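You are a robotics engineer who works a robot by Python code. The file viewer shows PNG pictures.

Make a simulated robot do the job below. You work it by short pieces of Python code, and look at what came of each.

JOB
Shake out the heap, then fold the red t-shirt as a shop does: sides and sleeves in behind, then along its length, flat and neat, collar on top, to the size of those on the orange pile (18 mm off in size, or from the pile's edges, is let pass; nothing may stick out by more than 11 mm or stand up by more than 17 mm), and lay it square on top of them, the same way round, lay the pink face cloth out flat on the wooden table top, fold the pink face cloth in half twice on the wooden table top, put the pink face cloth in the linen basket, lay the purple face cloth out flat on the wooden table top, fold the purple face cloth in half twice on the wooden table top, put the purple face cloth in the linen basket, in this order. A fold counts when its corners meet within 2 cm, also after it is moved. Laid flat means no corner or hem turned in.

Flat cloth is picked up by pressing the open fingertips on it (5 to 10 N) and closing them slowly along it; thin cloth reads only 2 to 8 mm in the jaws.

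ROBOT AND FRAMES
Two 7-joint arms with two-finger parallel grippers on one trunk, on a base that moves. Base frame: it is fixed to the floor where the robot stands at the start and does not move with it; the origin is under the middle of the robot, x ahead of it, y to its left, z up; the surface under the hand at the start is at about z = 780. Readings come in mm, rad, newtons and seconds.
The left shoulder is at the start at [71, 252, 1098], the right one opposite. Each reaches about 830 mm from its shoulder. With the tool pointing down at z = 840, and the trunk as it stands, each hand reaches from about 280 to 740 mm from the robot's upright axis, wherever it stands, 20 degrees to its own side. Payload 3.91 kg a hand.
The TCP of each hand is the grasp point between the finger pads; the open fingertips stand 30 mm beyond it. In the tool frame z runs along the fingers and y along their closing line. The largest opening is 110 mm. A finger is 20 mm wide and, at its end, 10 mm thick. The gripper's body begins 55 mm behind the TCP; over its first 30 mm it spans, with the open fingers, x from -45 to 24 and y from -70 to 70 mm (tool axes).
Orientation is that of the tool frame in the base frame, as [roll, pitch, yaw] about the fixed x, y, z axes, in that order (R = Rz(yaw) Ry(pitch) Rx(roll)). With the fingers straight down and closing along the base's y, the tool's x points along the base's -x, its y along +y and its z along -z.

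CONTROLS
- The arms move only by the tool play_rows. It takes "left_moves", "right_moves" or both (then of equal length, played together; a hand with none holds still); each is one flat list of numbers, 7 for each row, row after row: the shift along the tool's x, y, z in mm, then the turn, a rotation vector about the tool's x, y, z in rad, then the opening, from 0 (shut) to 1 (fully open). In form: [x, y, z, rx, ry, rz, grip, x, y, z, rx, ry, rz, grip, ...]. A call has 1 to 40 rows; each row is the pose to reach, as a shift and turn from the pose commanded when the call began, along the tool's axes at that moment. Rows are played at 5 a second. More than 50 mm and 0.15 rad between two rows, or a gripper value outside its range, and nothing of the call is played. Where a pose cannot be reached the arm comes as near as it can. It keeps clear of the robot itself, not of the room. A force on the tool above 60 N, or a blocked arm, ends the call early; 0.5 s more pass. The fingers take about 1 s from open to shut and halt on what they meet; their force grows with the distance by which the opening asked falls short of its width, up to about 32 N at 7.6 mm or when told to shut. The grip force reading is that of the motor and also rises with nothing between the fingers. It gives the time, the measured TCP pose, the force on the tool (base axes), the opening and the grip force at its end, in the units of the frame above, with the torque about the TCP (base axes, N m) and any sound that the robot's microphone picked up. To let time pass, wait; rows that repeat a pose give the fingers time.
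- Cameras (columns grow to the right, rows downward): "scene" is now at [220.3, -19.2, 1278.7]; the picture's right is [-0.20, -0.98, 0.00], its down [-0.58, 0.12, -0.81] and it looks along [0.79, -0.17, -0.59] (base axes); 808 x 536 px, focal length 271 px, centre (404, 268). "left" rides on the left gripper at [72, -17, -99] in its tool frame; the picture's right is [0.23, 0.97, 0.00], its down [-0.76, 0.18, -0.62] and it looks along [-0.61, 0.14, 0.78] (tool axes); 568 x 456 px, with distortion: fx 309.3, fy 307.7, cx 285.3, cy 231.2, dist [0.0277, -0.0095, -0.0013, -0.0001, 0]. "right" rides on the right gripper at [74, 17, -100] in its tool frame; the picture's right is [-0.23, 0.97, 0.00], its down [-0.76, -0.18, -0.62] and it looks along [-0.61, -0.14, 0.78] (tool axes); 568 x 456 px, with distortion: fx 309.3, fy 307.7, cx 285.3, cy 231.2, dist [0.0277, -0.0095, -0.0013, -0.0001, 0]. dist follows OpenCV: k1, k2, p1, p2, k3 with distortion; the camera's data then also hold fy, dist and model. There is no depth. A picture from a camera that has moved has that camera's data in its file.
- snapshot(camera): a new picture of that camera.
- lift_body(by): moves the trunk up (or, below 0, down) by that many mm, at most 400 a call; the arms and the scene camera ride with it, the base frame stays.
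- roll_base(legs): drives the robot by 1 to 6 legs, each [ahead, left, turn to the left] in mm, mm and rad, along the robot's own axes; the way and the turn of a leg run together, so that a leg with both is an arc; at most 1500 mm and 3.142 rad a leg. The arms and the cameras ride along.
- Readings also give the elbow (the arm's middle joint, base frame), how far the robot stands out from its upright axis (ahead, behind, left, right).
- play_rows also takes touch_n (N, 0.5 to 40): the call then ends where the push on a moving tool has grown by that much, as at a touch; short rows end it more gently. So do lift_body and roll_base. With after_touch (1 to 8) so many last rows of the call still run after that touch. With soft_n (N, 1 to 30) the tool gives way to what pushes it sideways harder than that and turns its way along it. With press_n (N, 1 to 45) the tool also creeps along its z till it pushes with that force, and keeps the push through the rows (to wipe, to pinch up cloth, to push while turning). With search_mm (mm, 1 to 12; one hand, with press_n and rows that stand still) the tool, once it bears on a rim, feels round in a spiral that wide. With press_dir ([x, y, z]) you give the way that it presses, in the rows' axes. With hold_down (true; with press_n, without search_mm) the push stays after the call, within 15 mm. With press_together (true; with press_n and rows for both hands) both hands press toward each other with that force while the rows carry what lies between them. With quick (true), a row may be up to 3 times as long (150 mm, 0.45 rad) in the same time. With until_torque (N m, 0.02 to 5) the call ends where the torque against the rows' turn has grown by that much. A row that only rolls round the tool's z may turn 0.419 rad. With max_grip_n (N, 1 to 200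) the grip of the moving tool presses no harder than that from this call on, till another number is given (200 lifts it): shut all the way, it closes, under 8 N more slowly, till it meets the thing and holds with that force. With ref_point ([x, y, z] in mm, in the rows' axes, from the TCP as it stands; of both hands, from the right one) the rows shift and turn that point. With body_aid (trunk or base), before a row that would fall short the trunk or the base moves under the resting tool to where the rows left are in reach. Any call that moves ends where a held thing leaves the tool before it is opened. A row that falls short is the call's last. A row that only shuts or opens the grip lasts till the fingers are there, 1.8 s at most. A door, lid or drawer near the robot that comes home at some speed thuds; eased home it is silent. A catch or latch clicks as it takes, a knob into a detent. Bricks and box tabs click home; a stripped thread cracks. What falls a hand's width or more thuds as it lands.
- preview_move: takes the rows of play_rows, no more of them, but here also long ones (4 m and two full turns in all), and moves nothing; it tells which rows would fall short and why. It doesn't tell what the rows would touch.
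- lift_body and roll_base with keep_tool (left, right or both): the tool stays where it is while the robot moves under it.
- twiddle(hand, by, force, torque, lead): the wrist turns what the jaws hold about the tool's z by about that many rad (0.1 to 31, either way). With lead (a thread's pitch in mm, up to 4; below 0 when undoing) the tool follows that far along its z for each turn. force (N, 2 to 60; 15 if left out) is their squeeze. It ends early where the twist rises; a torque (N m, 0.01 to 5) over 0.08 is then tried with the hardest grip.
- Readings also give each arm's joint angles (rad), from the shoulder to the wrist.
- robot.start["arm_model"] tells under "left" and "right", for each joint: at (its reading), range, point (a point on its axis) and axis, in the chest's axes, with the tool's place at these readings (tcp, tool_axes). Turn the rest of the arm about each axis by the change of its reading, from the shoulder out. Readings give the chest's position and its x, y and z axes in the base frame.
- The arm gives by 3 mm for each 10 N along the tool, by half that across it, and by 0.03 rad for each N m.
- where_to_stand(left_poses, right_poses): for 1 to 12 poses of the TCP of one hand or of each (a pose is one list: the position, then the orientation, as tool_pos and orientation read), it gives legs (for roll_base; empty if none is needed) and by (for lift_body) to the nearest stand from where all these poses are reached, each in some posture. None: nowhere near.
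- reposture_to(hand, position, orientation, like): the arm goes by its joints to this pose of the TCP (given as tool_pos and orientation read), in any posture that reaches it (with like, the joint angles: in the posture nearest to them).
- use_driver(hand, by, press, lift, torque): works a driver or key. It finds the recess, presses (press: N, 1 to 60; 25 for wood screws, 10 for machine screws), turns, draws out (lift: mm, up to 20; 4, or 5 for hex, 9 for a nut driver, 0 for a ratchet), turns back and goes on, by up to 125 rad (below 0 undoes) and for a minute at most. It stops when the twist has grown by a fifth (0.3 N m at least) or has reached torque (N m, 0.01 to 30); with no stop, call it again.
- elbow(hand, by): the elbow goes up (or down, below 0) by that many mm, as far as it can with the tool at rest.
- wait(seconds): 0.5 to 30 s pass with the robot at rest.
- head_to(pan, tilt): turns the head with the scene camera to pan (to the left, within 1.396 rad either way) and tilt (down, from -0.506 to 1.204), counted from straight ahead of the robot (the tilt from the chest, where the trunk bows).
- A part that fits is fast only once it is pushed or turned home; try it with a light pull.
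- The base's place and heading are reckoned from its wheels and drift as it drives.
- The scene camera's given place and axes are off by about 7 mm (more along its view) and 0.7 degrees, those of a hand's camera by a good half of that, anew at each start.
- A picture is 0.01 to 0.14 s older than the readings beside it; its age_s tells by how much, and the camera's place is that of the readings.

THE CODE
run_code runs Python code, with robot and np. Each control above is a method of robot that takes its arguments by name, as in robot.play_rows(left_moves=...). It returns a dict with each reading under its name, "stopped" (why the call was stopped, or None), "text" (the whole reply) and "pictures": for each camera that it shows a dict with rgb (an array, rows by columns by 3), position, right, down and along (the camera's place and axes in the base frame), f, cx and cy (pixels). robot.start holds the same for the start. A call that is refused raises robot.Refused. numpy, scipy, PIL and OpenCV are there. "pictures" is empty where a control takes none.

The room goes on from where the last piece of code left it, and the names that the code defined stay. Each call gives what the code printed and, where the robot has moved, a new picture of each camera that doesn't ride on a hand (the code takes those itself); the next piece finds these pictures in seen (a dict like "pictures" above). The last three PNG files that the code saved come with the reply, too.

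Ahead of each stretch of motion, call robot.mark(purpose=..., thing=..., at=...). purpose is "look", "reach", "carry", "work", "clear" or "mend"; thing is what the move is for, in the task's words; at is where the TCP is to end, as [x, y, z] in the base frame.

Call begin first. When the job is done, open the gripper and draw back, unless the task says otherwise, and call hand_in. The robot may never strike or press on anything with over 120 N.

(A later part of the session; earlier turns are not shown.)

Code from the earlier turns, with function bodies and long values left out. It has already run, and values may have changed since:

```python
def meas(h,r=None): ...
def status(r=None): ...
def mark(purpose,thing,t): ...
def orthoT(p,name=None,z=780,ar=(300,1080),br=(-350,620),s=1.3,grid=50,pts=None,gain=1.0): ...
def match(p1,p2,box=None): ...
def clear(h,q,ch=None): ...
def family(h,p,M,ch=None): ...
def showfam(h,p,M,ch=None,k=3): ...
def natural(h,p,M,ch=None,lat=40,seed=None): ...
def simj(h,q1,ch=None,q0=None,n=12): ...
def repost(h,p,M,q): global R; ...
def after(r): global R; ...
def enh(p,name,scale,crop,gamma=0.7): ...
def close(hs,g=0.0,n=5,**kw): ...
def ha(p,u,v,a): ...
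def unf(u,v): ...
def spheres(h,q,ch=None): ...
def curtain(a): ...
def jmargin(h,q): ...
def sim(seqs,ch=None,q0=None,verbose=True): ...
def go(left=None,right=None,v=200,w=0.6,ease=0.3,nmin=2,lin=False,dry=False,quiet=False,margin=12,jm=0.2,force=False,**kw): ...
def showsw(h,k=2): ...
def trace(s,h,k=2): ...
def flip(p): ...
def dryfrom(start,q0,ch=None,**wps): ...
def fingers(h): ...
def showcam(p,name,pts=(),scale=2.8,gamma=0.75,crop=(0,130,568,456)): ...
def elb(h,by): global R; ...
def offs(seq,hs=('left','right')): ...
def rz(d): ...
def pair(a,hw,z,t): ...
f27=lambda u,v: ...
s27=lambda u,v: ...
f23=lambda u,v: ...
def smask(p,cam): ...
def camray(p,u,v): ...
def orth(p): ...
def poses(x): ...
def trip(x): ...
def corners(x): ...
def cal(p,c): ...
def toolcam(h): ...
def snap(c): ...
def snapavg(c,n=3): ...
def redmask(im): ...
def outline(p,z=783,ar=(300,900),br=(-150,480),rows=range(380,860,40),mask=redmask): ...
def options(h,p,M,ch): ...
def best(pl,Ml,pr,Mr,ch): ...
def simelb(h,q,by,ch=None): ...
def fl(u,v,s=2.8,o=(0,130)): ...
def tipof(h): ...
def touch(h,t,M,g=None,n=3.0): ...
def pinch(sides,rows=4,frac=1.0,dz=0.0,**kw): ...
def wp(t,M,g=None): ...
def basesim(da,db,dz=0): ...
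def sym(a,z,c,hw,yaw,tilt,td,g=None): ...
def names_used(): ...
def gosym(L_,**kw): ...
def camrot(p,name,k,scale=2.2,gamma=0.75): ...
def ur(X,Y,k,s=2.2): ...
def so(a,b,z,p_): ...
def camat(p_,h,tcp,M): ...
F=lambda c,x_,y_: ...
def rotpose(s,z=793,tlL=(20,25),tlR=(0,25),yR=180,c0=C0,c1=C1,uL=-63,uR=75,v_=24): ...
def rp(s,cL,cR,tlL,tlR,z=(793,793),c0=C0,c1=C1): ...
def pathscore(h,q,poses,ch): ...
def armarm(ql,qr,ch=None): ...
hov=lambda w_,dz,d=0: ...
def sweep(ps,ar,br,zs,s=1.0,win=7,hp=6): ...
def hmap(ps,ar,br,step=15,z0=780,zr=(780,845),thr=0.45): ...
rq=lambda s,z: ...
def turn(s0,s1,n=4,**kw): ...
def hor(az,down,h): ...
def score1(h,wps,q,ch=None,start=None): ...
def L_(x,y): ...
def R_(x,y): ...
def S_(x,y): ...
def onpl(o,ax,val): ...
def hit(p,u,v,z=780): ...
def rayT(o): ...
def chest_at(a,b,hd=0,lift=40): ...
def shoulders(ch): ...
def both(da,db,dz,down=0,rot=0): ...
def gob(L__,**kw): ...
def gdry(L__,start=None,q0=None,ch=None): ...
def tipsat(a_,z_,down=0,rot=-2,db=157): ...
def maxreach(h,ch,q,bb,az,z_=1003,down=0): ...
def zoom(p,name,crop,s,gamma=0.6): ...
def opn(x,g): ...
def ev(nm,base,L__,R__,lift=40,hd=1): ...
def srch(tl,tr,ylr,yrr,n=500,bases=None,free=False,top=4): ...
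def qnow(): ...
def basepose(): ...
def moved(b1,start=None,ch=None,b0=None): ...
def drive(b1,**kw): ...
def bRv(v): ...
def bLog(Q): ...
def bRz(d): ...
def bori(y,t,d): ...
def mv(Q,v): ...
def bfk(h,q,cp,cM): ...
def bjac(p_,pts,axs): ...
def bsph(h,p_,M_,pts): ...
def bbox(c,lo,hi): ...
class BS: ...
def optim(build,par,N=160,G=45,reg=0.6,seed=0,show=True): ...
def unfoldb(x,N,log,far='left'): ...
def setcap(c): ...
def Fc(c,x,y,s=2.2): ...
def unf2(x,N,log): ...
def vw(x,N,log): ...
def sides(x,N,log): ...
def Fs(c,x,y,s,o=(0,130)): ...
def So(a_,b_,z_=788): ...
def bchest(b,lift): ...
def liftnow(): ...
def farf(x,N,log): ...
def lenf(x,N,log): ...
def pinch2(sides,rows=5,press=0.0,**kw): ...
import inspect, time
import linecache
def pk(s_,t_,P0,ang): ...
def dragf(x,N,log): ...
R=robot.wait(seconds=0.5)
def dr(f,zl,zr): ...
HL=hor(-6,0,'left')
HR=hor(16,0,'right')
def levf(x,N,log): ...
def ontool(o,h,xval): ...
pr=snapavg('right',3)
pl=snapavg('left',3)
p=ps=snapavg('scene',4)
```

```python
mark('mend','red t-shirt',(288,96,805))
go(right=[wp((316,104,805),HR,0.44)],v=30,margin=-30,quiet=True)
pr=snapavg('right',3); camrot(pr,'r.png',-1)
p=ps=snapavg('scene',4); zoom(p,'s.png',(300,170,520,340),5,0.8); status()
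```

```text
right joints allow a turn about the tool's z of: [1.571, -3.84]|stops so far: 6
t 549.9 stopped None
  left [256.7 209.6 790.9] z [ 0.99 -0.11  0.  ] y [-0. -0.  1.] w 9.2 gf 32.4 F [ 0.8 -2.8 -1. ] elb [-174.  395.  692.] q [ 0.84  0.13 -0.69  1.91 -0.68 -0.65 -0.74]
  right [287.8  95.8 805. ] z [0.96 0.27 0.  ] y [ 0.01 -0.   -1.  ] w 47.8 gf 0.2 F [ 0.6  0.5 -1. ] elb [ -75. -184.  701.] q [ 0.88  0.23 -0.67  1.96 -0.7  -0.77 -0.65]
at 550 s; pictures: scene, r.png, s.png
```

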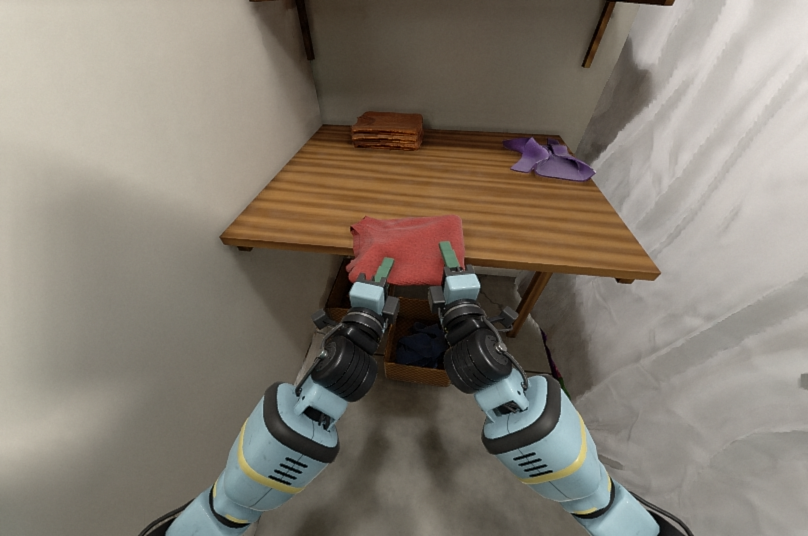

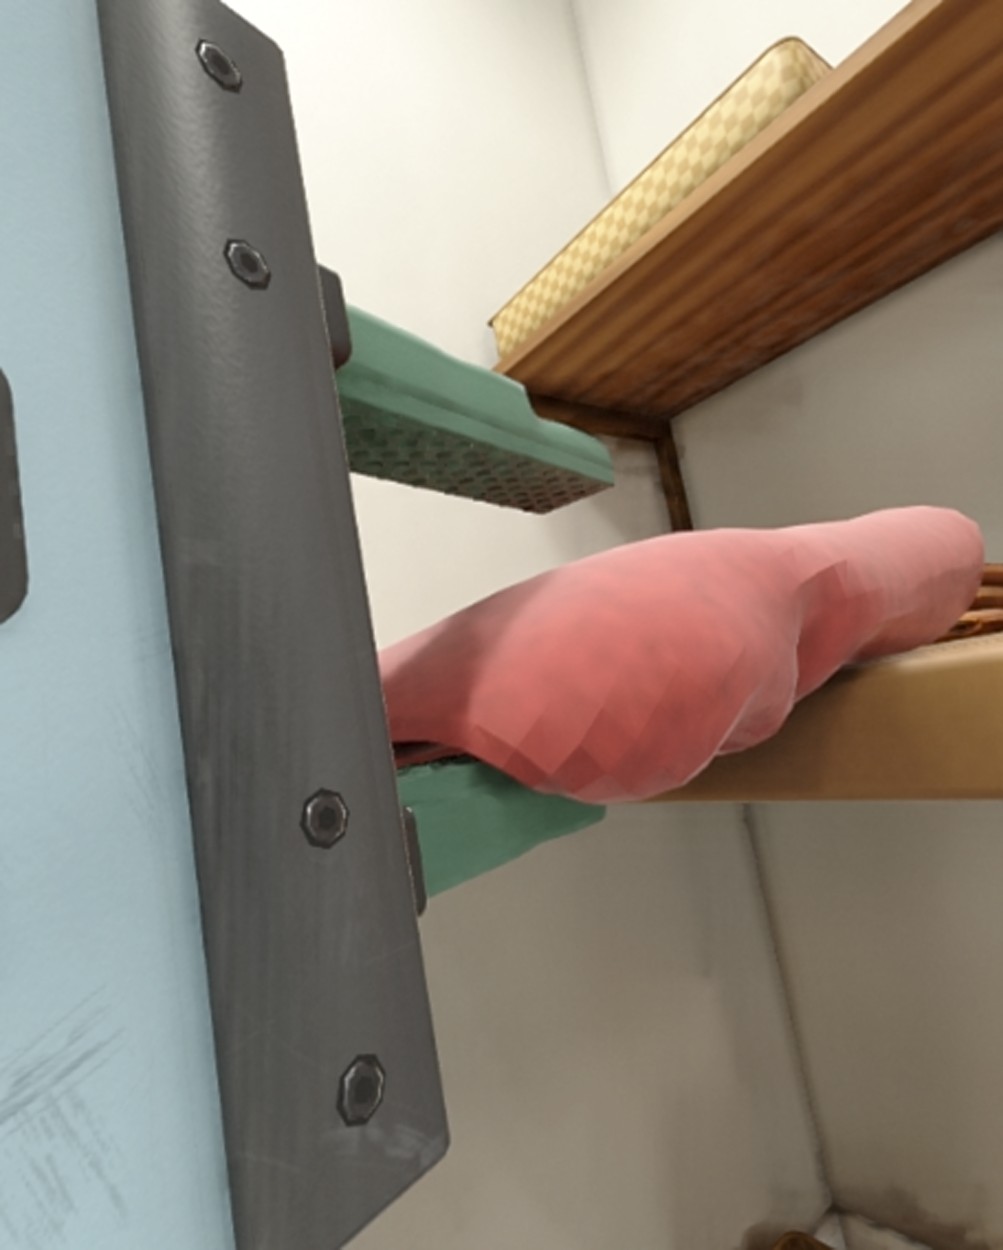

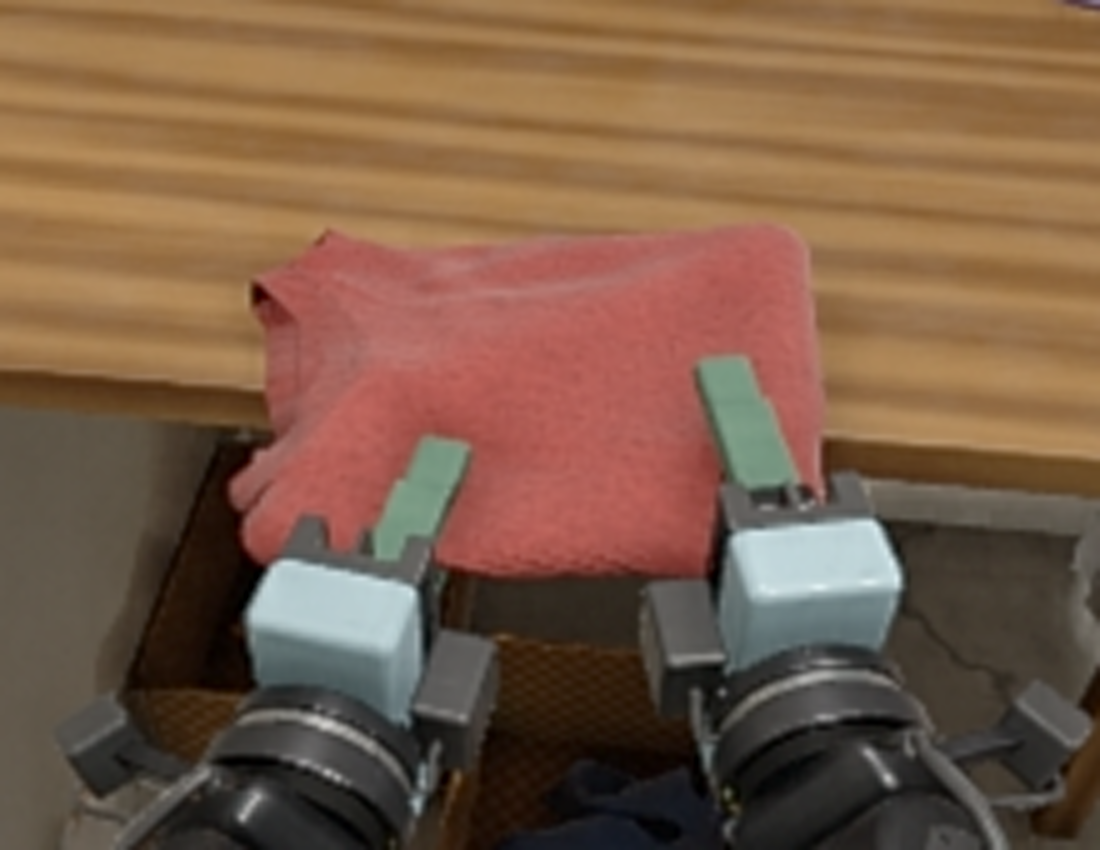

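```python
mark('work','red t-shirt',(278,93,791))
go(right=[wp((316,104,799),HR,0.26),wp((315,103.6,791.5),HR,0.08),wp((314.5,103.4,791),HR,0.0),wp((314,103.2,791),HR,0.0)],v=16,margin=-30,quiet=True)
print(R['right_grip_width'],R['right_grasp_force'])
go(left=[wp((279,206.5,792),HL,0.0)],right=[wp((305,101.5,792),HR,0.0)],v=40,margin=-30,quiet=True)
mark('reach','red t-shirt',(286,208,800))
HLd=hor(-6,5,'left')
go(left=[wp((279,206.5,794),HL,0.2),wp((282,206.5,797),HLd,0.52),wp((300,206,796),HLd,0.54)],v=30,margin=-30,quiet=True)
pr=snapavg('right',3); camrot(pr,'r.png',-1); pl=snapavg('left',3); camrot(pl,'l.png',1)
p=ps=snapavg('scene',4); zoom(p,'s.png',(300,170,520,340),5,0.8); status()
```

```text
right joints allow a turn about the tool's z of: [1.571, -3.84]|stops so far: 6
8.8 16.6
left joints allow a turn about the tool's z of: [3.84, -1.222]|right joints allow a turn about the tool's z of: [1.571, -3.84]|stops so far: 6
left joints allow a turn about the tool's z of: [4.014, -1.222]|stops so far: 6
t 559.6 stopped None
  left [270.1 209.5 798.3] z [ 0.99 -0.1  -0.09] y [ 0.09 -0.01  1.  ] w 58.0 gf 0.3 F [ 0.3 -2.5 -1.2] elb [-149.  399.  701.] q [ 0.92  0.14 -0.7   1.91 -0.52 -0.79 -0.83]
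  right [276.4  93.5 792.1] z [0.96 0.27 0.01] y [ 0.01 -0.   -1.  ] w 8.8 gf 16.7 F [ 0.7  0.4 -1. ] elb [ -90. -187.  696.] q [ 0.83  0.23 -0.67  1.97 -0.75 -0.75 -0.62]
at 560 s; pictures: scene, r.png, l.png, s.png
```

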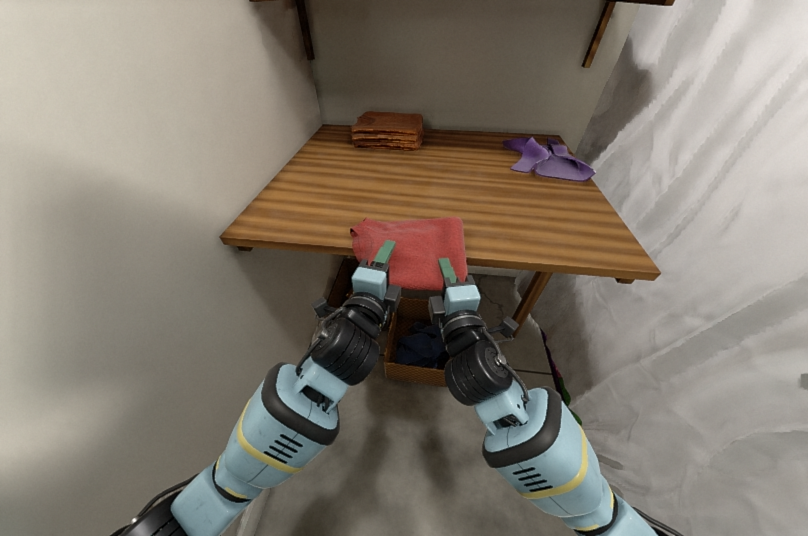

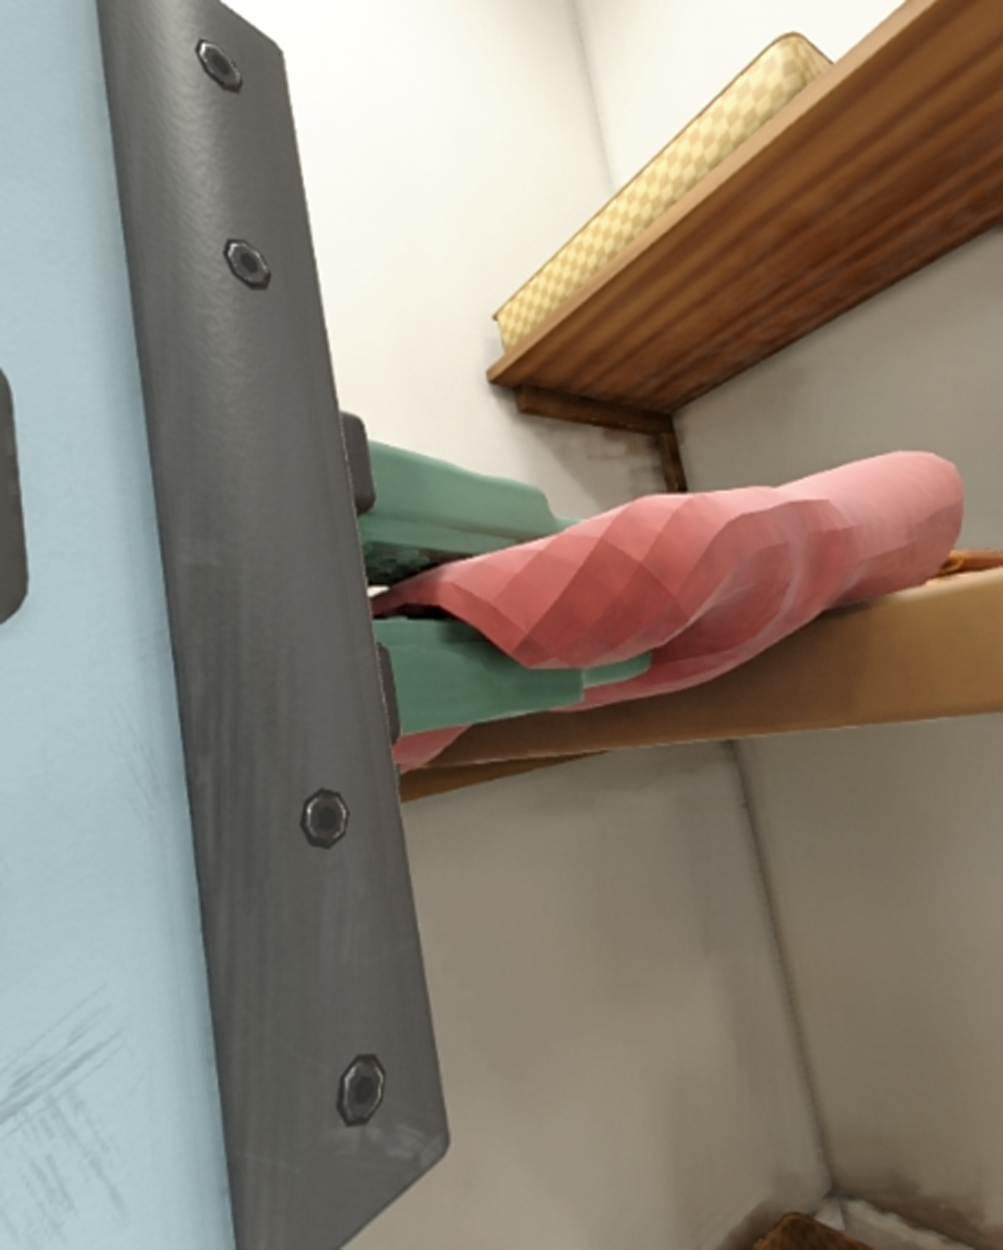

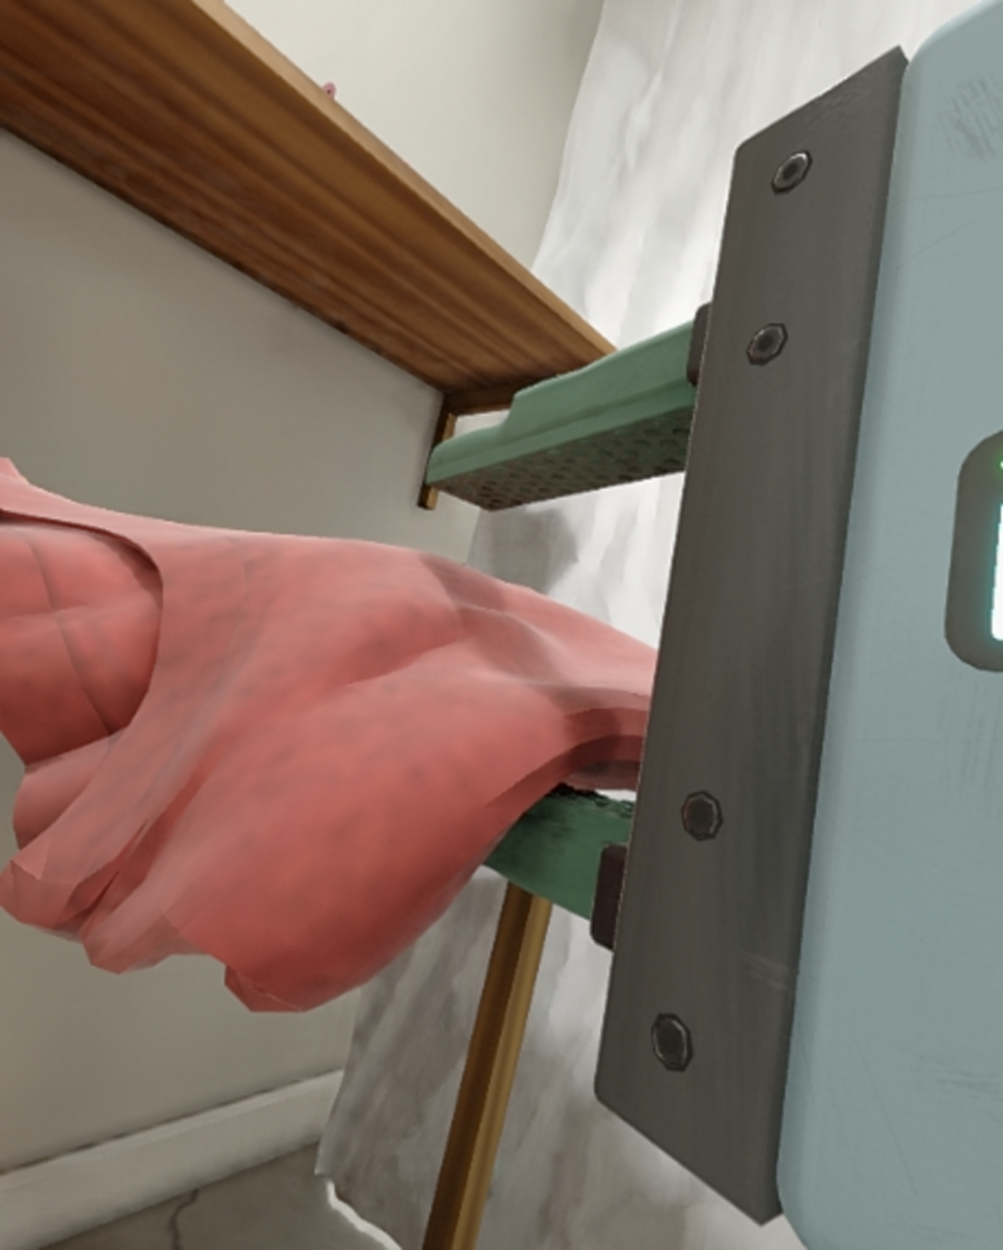

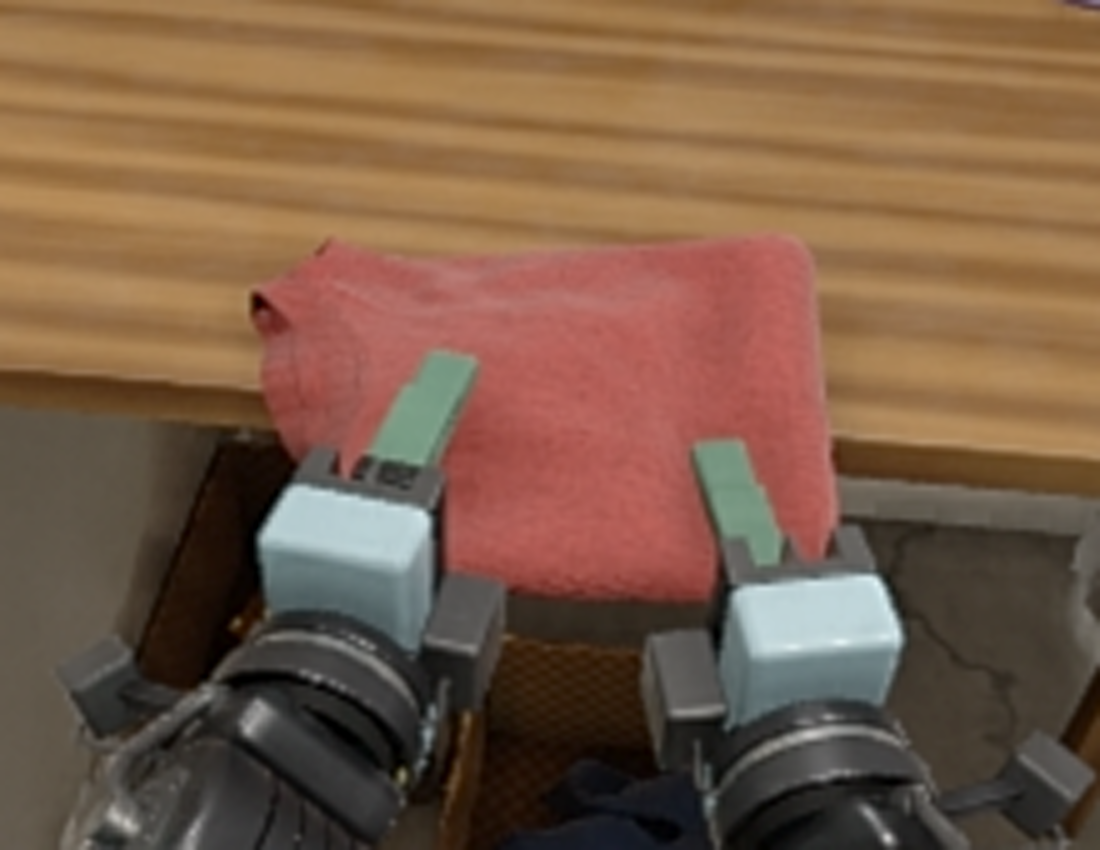

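```python
print('edge on finger',ontool(L_(556,788),'left',10),ontool(L_(600,792),'left',-10),'root',ontool(L_(597,890),'left',10))
go(left=[wp((309,213,798),HLd,0.54),wp((315,220,804),hor(-6,3,'left'),0.52),wp((315,222,812),hor(-6,1,'left'),0.5)],v=25,margin=-30,quiet=True)
pr=snapavg('right',3); camrot(pr,'r.png',-1); pl=snapavg('left',3); camrot(pl,'l.png',1)
p=ps=snapavg('scene',4); zoom(p,'s.png',(300,170,520,340),5,0.8); status()
```

```text
edge on finger [ 10.  -28.  -35.2] [-10.  -29.1 -25.1] root [ 10.  -38.7 -45.6]
left joints allow a turn about the tool's z of: [4.014, -1.222]|stops so far: 6
t 561.6 stopped None
  left [284.7 224.9 812.6] z [ 0.99 -0.1  -0.02] y [ 0.02 -0.    1.  ] w 55.0 gf 0.7 F [ 0.5 -2.7 -1.4] elb [-142.  407.  705.] q [ 0.94  0.15 -0.67  1.88 -0.54 -0.71 -0.8 ]
  right [276.4  93.6 792.2] z [0.96 0.27 0.01] y [ 0.01 -0.   -1.  ] w 8.8 gf 16.5 F [ 0.7  0.7 -0.9] elb [ -90. -187.  696.] q [ 0.83  0.23 -0.67  1.97 -0.75 -0.75 -0.62]
at 562 s; pictures: scene, r.png, l.png, s.png
```

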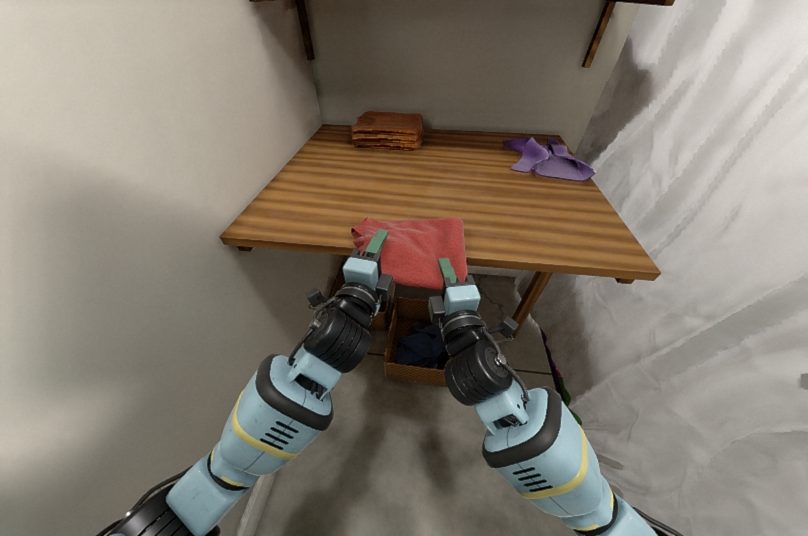

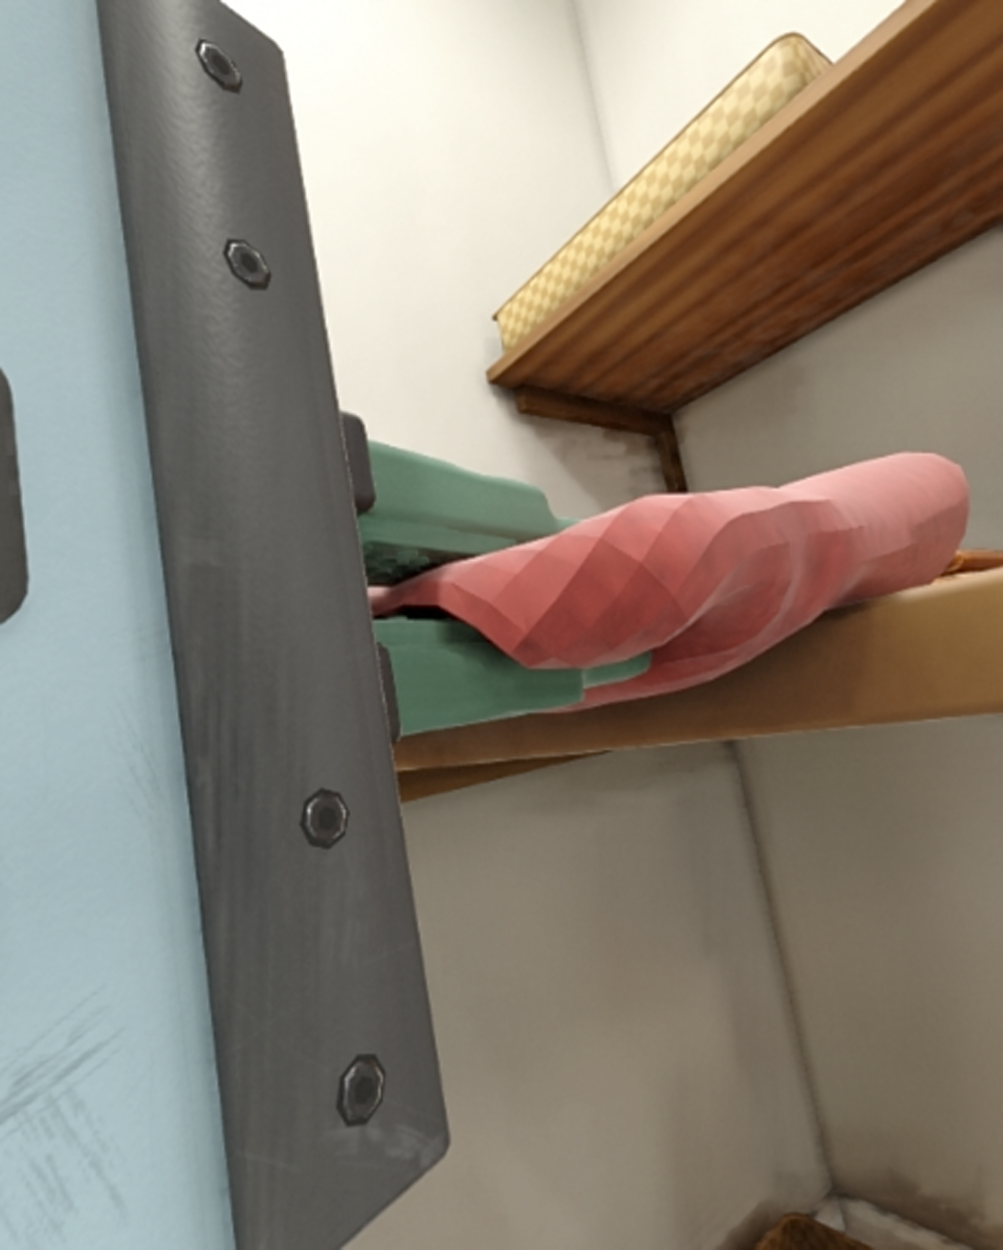

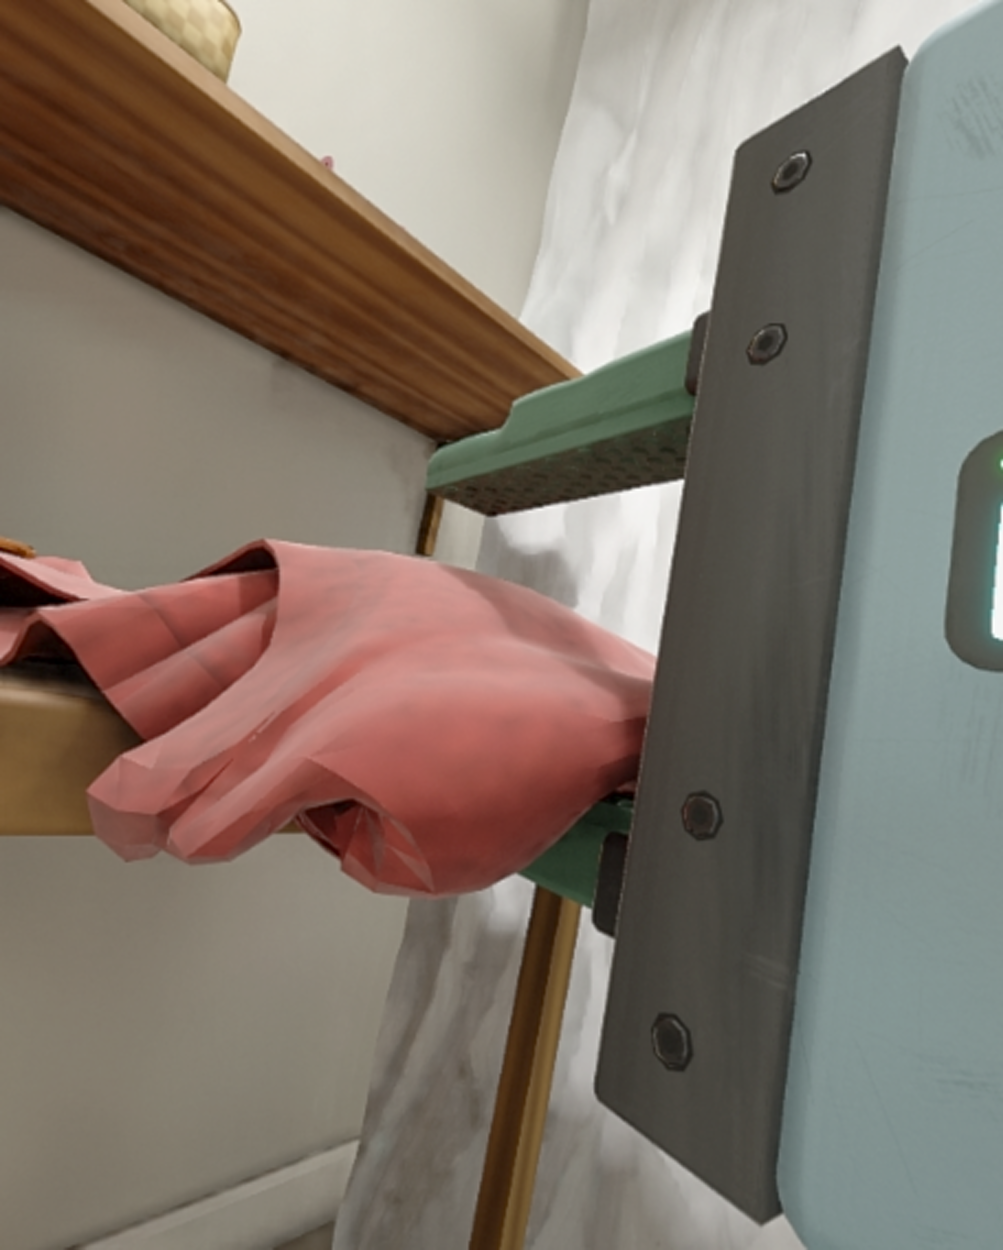

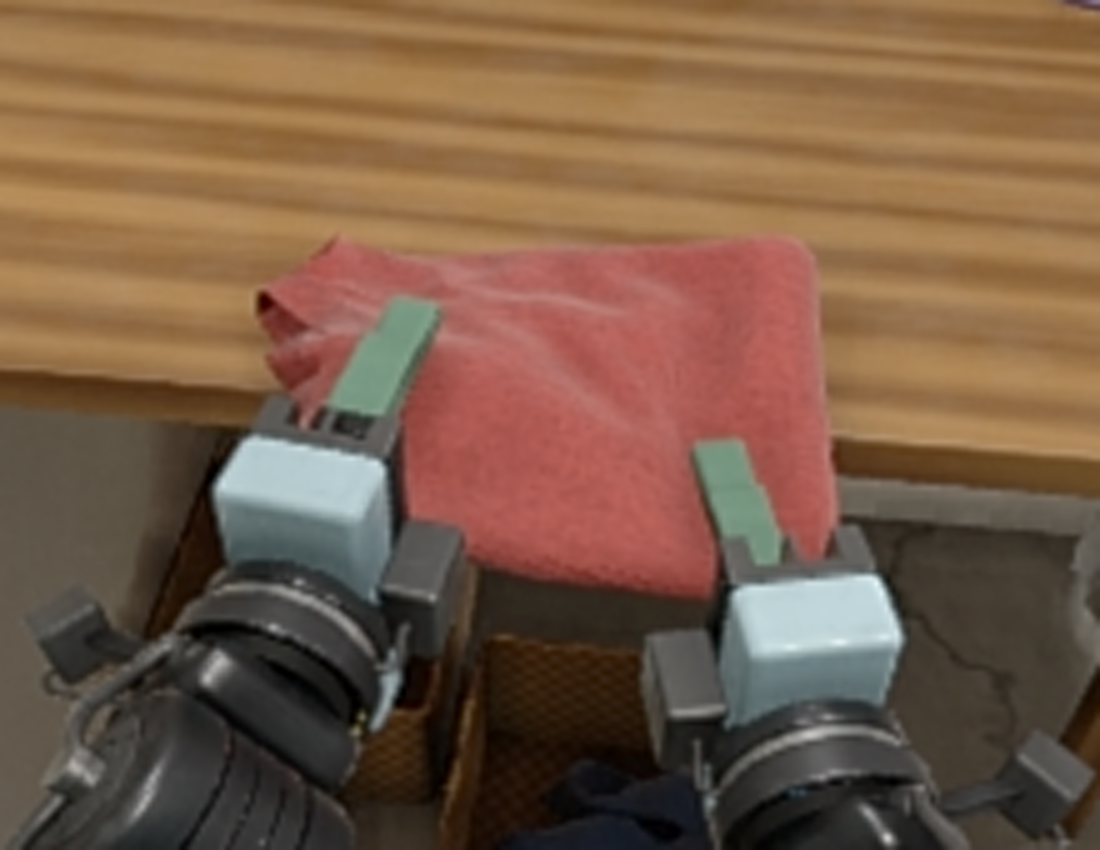

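```python
mark('work','red t-shirt',(279,224,792))
go(left=[wp((311,221.5,803),HL,0.32),wp((309,221,792.5),HL,0.1),wp((308.5,221,792),HL,0.0),wp((308,221,792),HL,0.0)],v=16,margin=-30,quiet=True)
pr=snapavg('right',3); camrot(pr,'r.png',-1); pl=snapavg('left',3); camrot(pl,'l.png',1)
p=ps=snapavg('scene',6); zoom(p,'s.png',(300,170,520,340),5,0.8); status(); print(tipof('left'),tipof('right'))
```

```text
left joints allow a turn about the tool's z of: [3.84, -1.396]|stops so far: 6
t 564.3 stopped None
  left [278.1 224.3 792.6] z [ 0.99 -0.1  -0.  ] y [ 0. -0.  1.] w 12.5 gf 19.3 F [ 0.7 -2.9 -1. ] elb [-159.  400.  697.] q [ 0.88  0.14 -0.65  1.86 -0.63 -0.63 -0.75]
  right [276.3  93.5 792.2] z [0.96 0.27 0.01] y [ 0.01 -0.   -1.  ] w 8.8 gf 16.0 F [ 0.4  0.3 -1. ] elb [ -91. -187.  696.] q [ 0.83  0.23 -0.67  1.97 -0.75 -0.75 -0.62]
[308. 221. 792.] [305.  101.5 792. ]
at 565 s; pictures: scene, r.png, l.png, s.png
```

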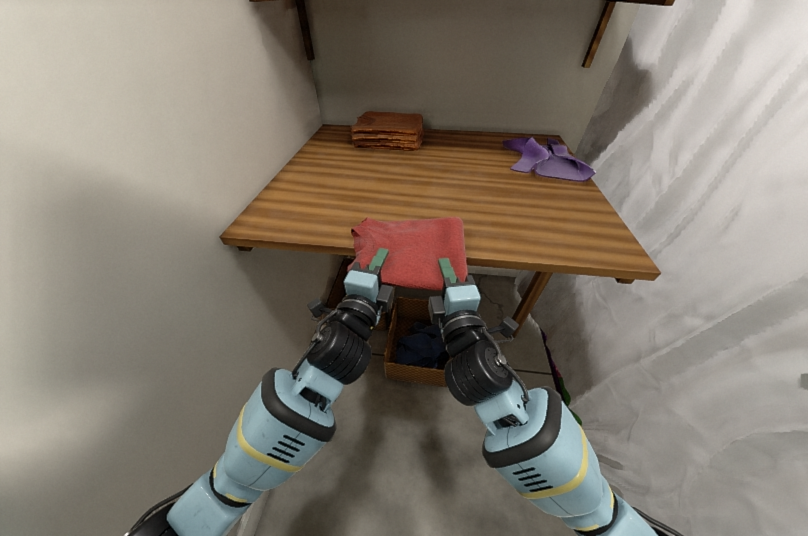

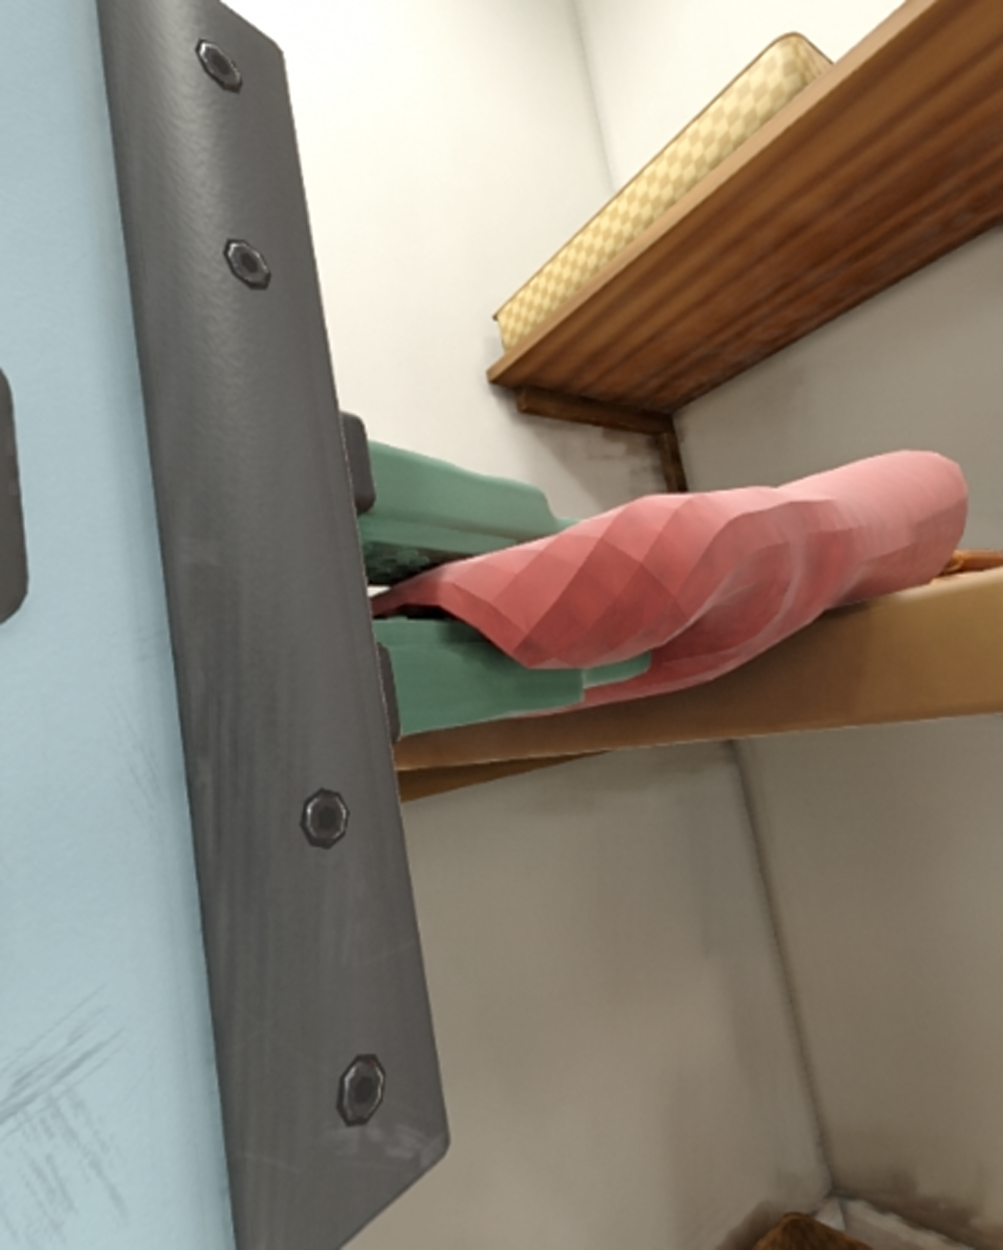

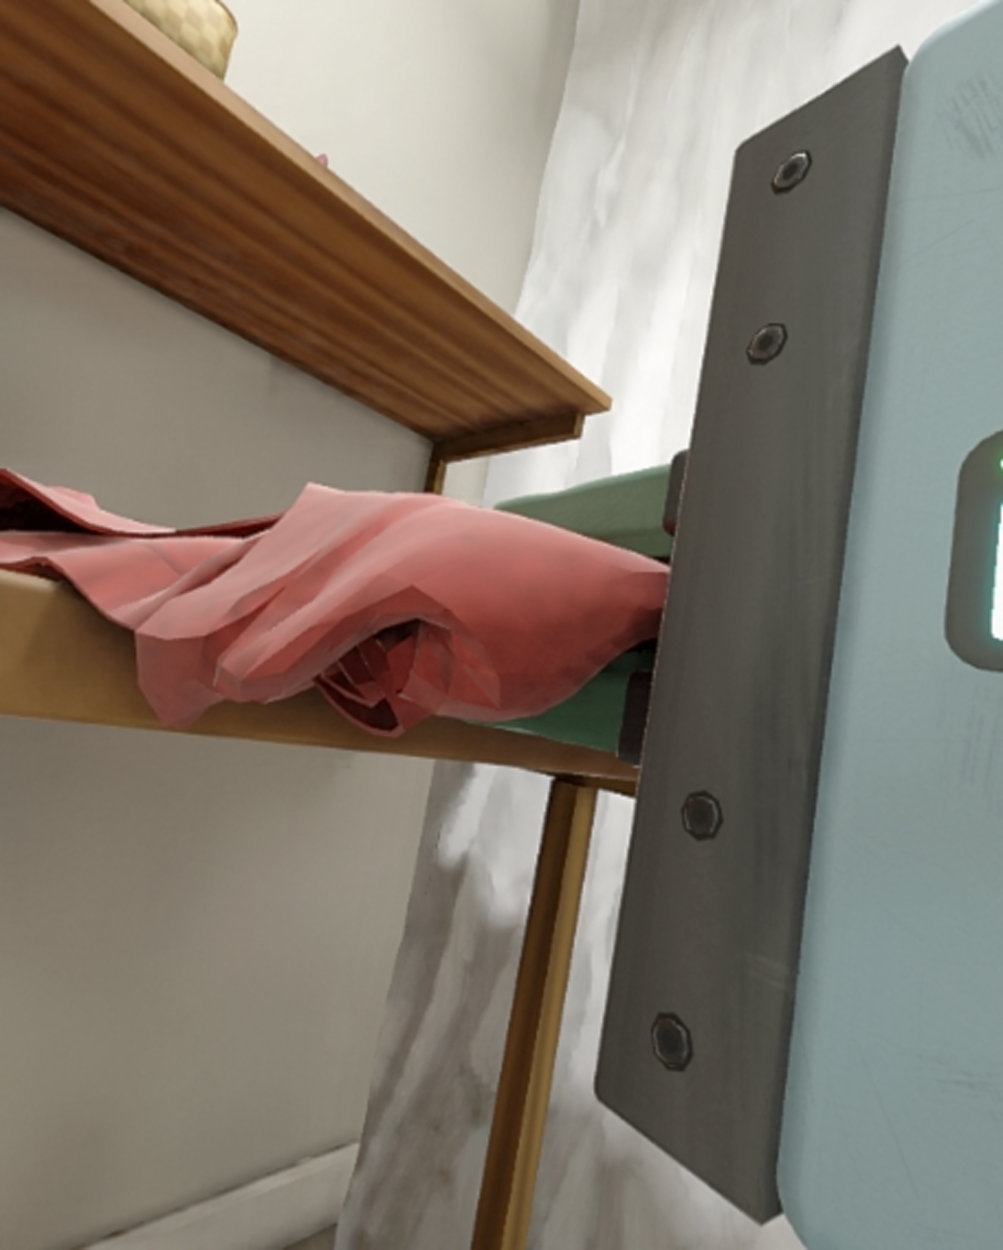

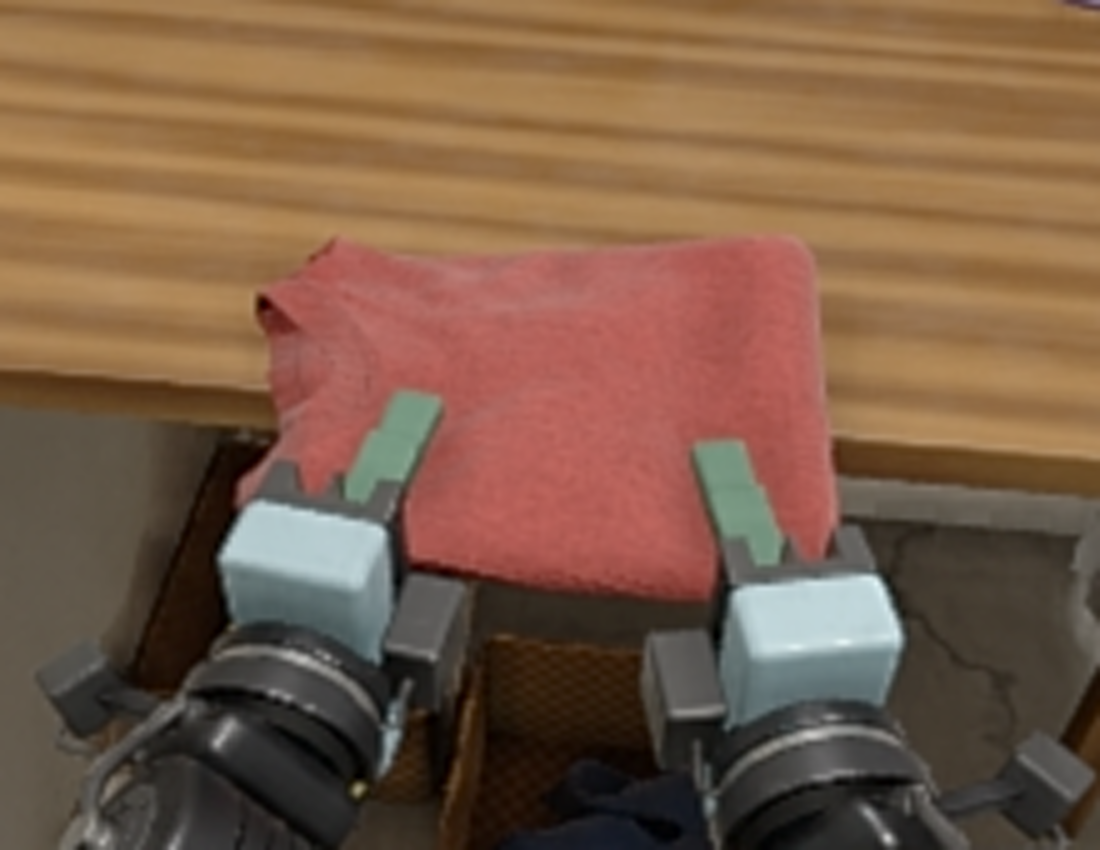

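```python
GL=tipof('left').copy(); GR=tipof('right').copy()
orthoT(ps,'o.png',z=805,ar=(200,480),br=(20,340),s=3.2,grid=20,gain=1.5,pts=[GL,GR])
orthoT(ps,'o2.png',z=841,ar=(760,1080),br=(140,500),s=3,grid=20,gain=2.2)
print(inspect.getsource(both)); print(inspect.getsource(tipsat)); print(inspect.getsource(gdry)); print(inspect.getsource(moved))
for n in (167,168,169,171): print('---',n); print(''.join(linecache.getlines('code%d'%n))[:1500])
```

```text
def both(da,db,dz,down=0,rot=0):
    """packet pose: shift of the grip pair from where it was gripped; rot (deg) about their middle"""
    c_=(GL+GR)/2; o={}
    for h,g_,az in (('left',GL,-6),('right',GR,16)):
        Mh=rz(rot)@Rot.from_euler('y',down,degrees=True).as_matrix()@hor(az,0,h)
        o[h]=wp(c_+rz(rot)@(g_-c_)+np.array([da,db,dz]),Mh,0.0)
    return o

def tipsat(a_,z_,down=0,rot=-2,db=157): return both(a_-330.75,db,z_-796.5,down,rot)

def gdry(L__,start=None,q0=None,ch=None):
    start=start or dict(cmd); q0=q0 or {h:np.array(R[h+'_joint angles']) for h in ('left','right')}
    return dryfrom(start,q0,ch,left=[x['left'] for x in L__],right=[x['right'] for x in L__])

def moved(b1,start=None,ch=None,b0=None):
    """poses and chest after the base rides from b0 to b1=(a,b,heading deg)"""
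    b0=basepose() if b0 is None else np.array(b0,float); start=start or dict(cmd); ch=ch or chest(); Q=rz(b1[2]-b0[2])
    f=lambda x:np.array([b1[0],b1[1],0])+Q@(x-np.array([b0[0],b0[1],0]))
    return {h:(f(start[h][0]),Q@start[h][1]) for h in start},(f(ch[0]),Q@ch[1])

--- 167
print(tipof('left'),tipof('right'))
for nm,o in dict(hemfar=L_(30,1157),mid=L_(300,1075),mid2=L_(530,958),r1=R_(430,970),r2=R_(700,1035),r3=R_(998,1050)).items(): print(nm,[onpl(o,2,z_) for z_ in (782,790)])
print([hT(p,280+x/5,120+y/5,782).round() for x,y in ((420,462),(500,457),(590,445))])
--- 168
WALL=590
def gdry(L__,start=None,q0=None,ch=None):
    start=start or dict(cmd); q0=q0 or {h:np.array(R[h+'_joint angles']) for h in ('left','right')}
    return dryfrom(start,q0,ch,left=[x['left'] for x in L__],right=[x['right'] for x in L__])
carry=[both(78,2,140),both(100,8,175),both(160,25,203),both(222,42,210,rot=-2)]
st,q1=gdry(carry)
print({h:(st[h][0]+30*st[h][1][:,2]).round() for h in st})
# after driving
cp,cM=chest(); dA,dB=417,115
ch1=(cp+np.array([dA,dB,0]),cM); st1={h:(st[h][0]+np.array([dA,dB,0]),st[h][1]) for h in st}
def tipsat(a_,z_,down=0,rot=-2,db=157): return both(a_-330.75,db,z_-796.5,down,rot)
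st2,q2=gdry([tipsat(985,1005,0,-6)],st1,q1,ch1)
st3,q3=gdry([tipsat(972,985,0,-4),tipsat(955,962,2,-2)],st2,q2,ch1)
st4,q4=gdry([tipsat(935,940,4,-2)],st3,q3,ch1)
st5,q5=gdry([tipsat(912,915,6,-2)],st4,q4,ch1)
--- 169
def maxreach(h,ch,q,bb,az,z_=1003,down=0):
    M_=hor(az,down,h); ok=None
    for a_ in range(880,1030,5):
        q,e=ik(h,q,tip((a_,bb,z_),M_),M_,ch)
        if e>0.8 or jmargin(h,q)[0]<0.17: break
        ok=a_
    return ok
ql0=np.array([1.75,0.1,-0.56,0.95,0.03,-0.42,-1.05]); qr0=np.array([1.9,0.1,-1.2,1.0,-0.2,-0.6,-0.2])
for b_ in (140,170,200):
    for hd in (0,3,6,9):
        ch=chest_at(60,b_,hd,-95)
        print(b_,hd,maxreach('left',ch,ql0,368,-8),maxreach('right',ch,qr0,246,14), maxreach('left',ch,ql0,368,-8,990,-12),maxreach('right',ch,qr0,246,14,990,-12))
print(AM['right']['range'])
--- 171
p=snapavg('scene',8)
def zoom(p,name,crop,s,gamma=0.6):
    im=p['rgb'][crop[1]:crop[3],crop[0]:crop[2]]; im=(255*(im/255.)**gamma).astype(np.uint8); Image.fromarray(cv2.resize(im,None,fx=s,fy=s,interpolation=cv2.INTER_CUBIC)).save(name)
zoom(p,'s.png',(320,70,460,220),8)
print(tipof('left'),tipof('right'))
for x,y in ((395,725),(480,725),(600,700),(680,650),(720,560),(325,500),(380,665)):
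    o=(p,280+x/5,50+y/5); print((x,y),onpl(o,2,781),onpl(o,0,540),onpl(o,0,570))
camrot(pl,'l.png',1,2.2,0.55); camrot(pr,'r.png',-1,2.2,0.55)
at 565 s; pictures: o.png, o2.png
```

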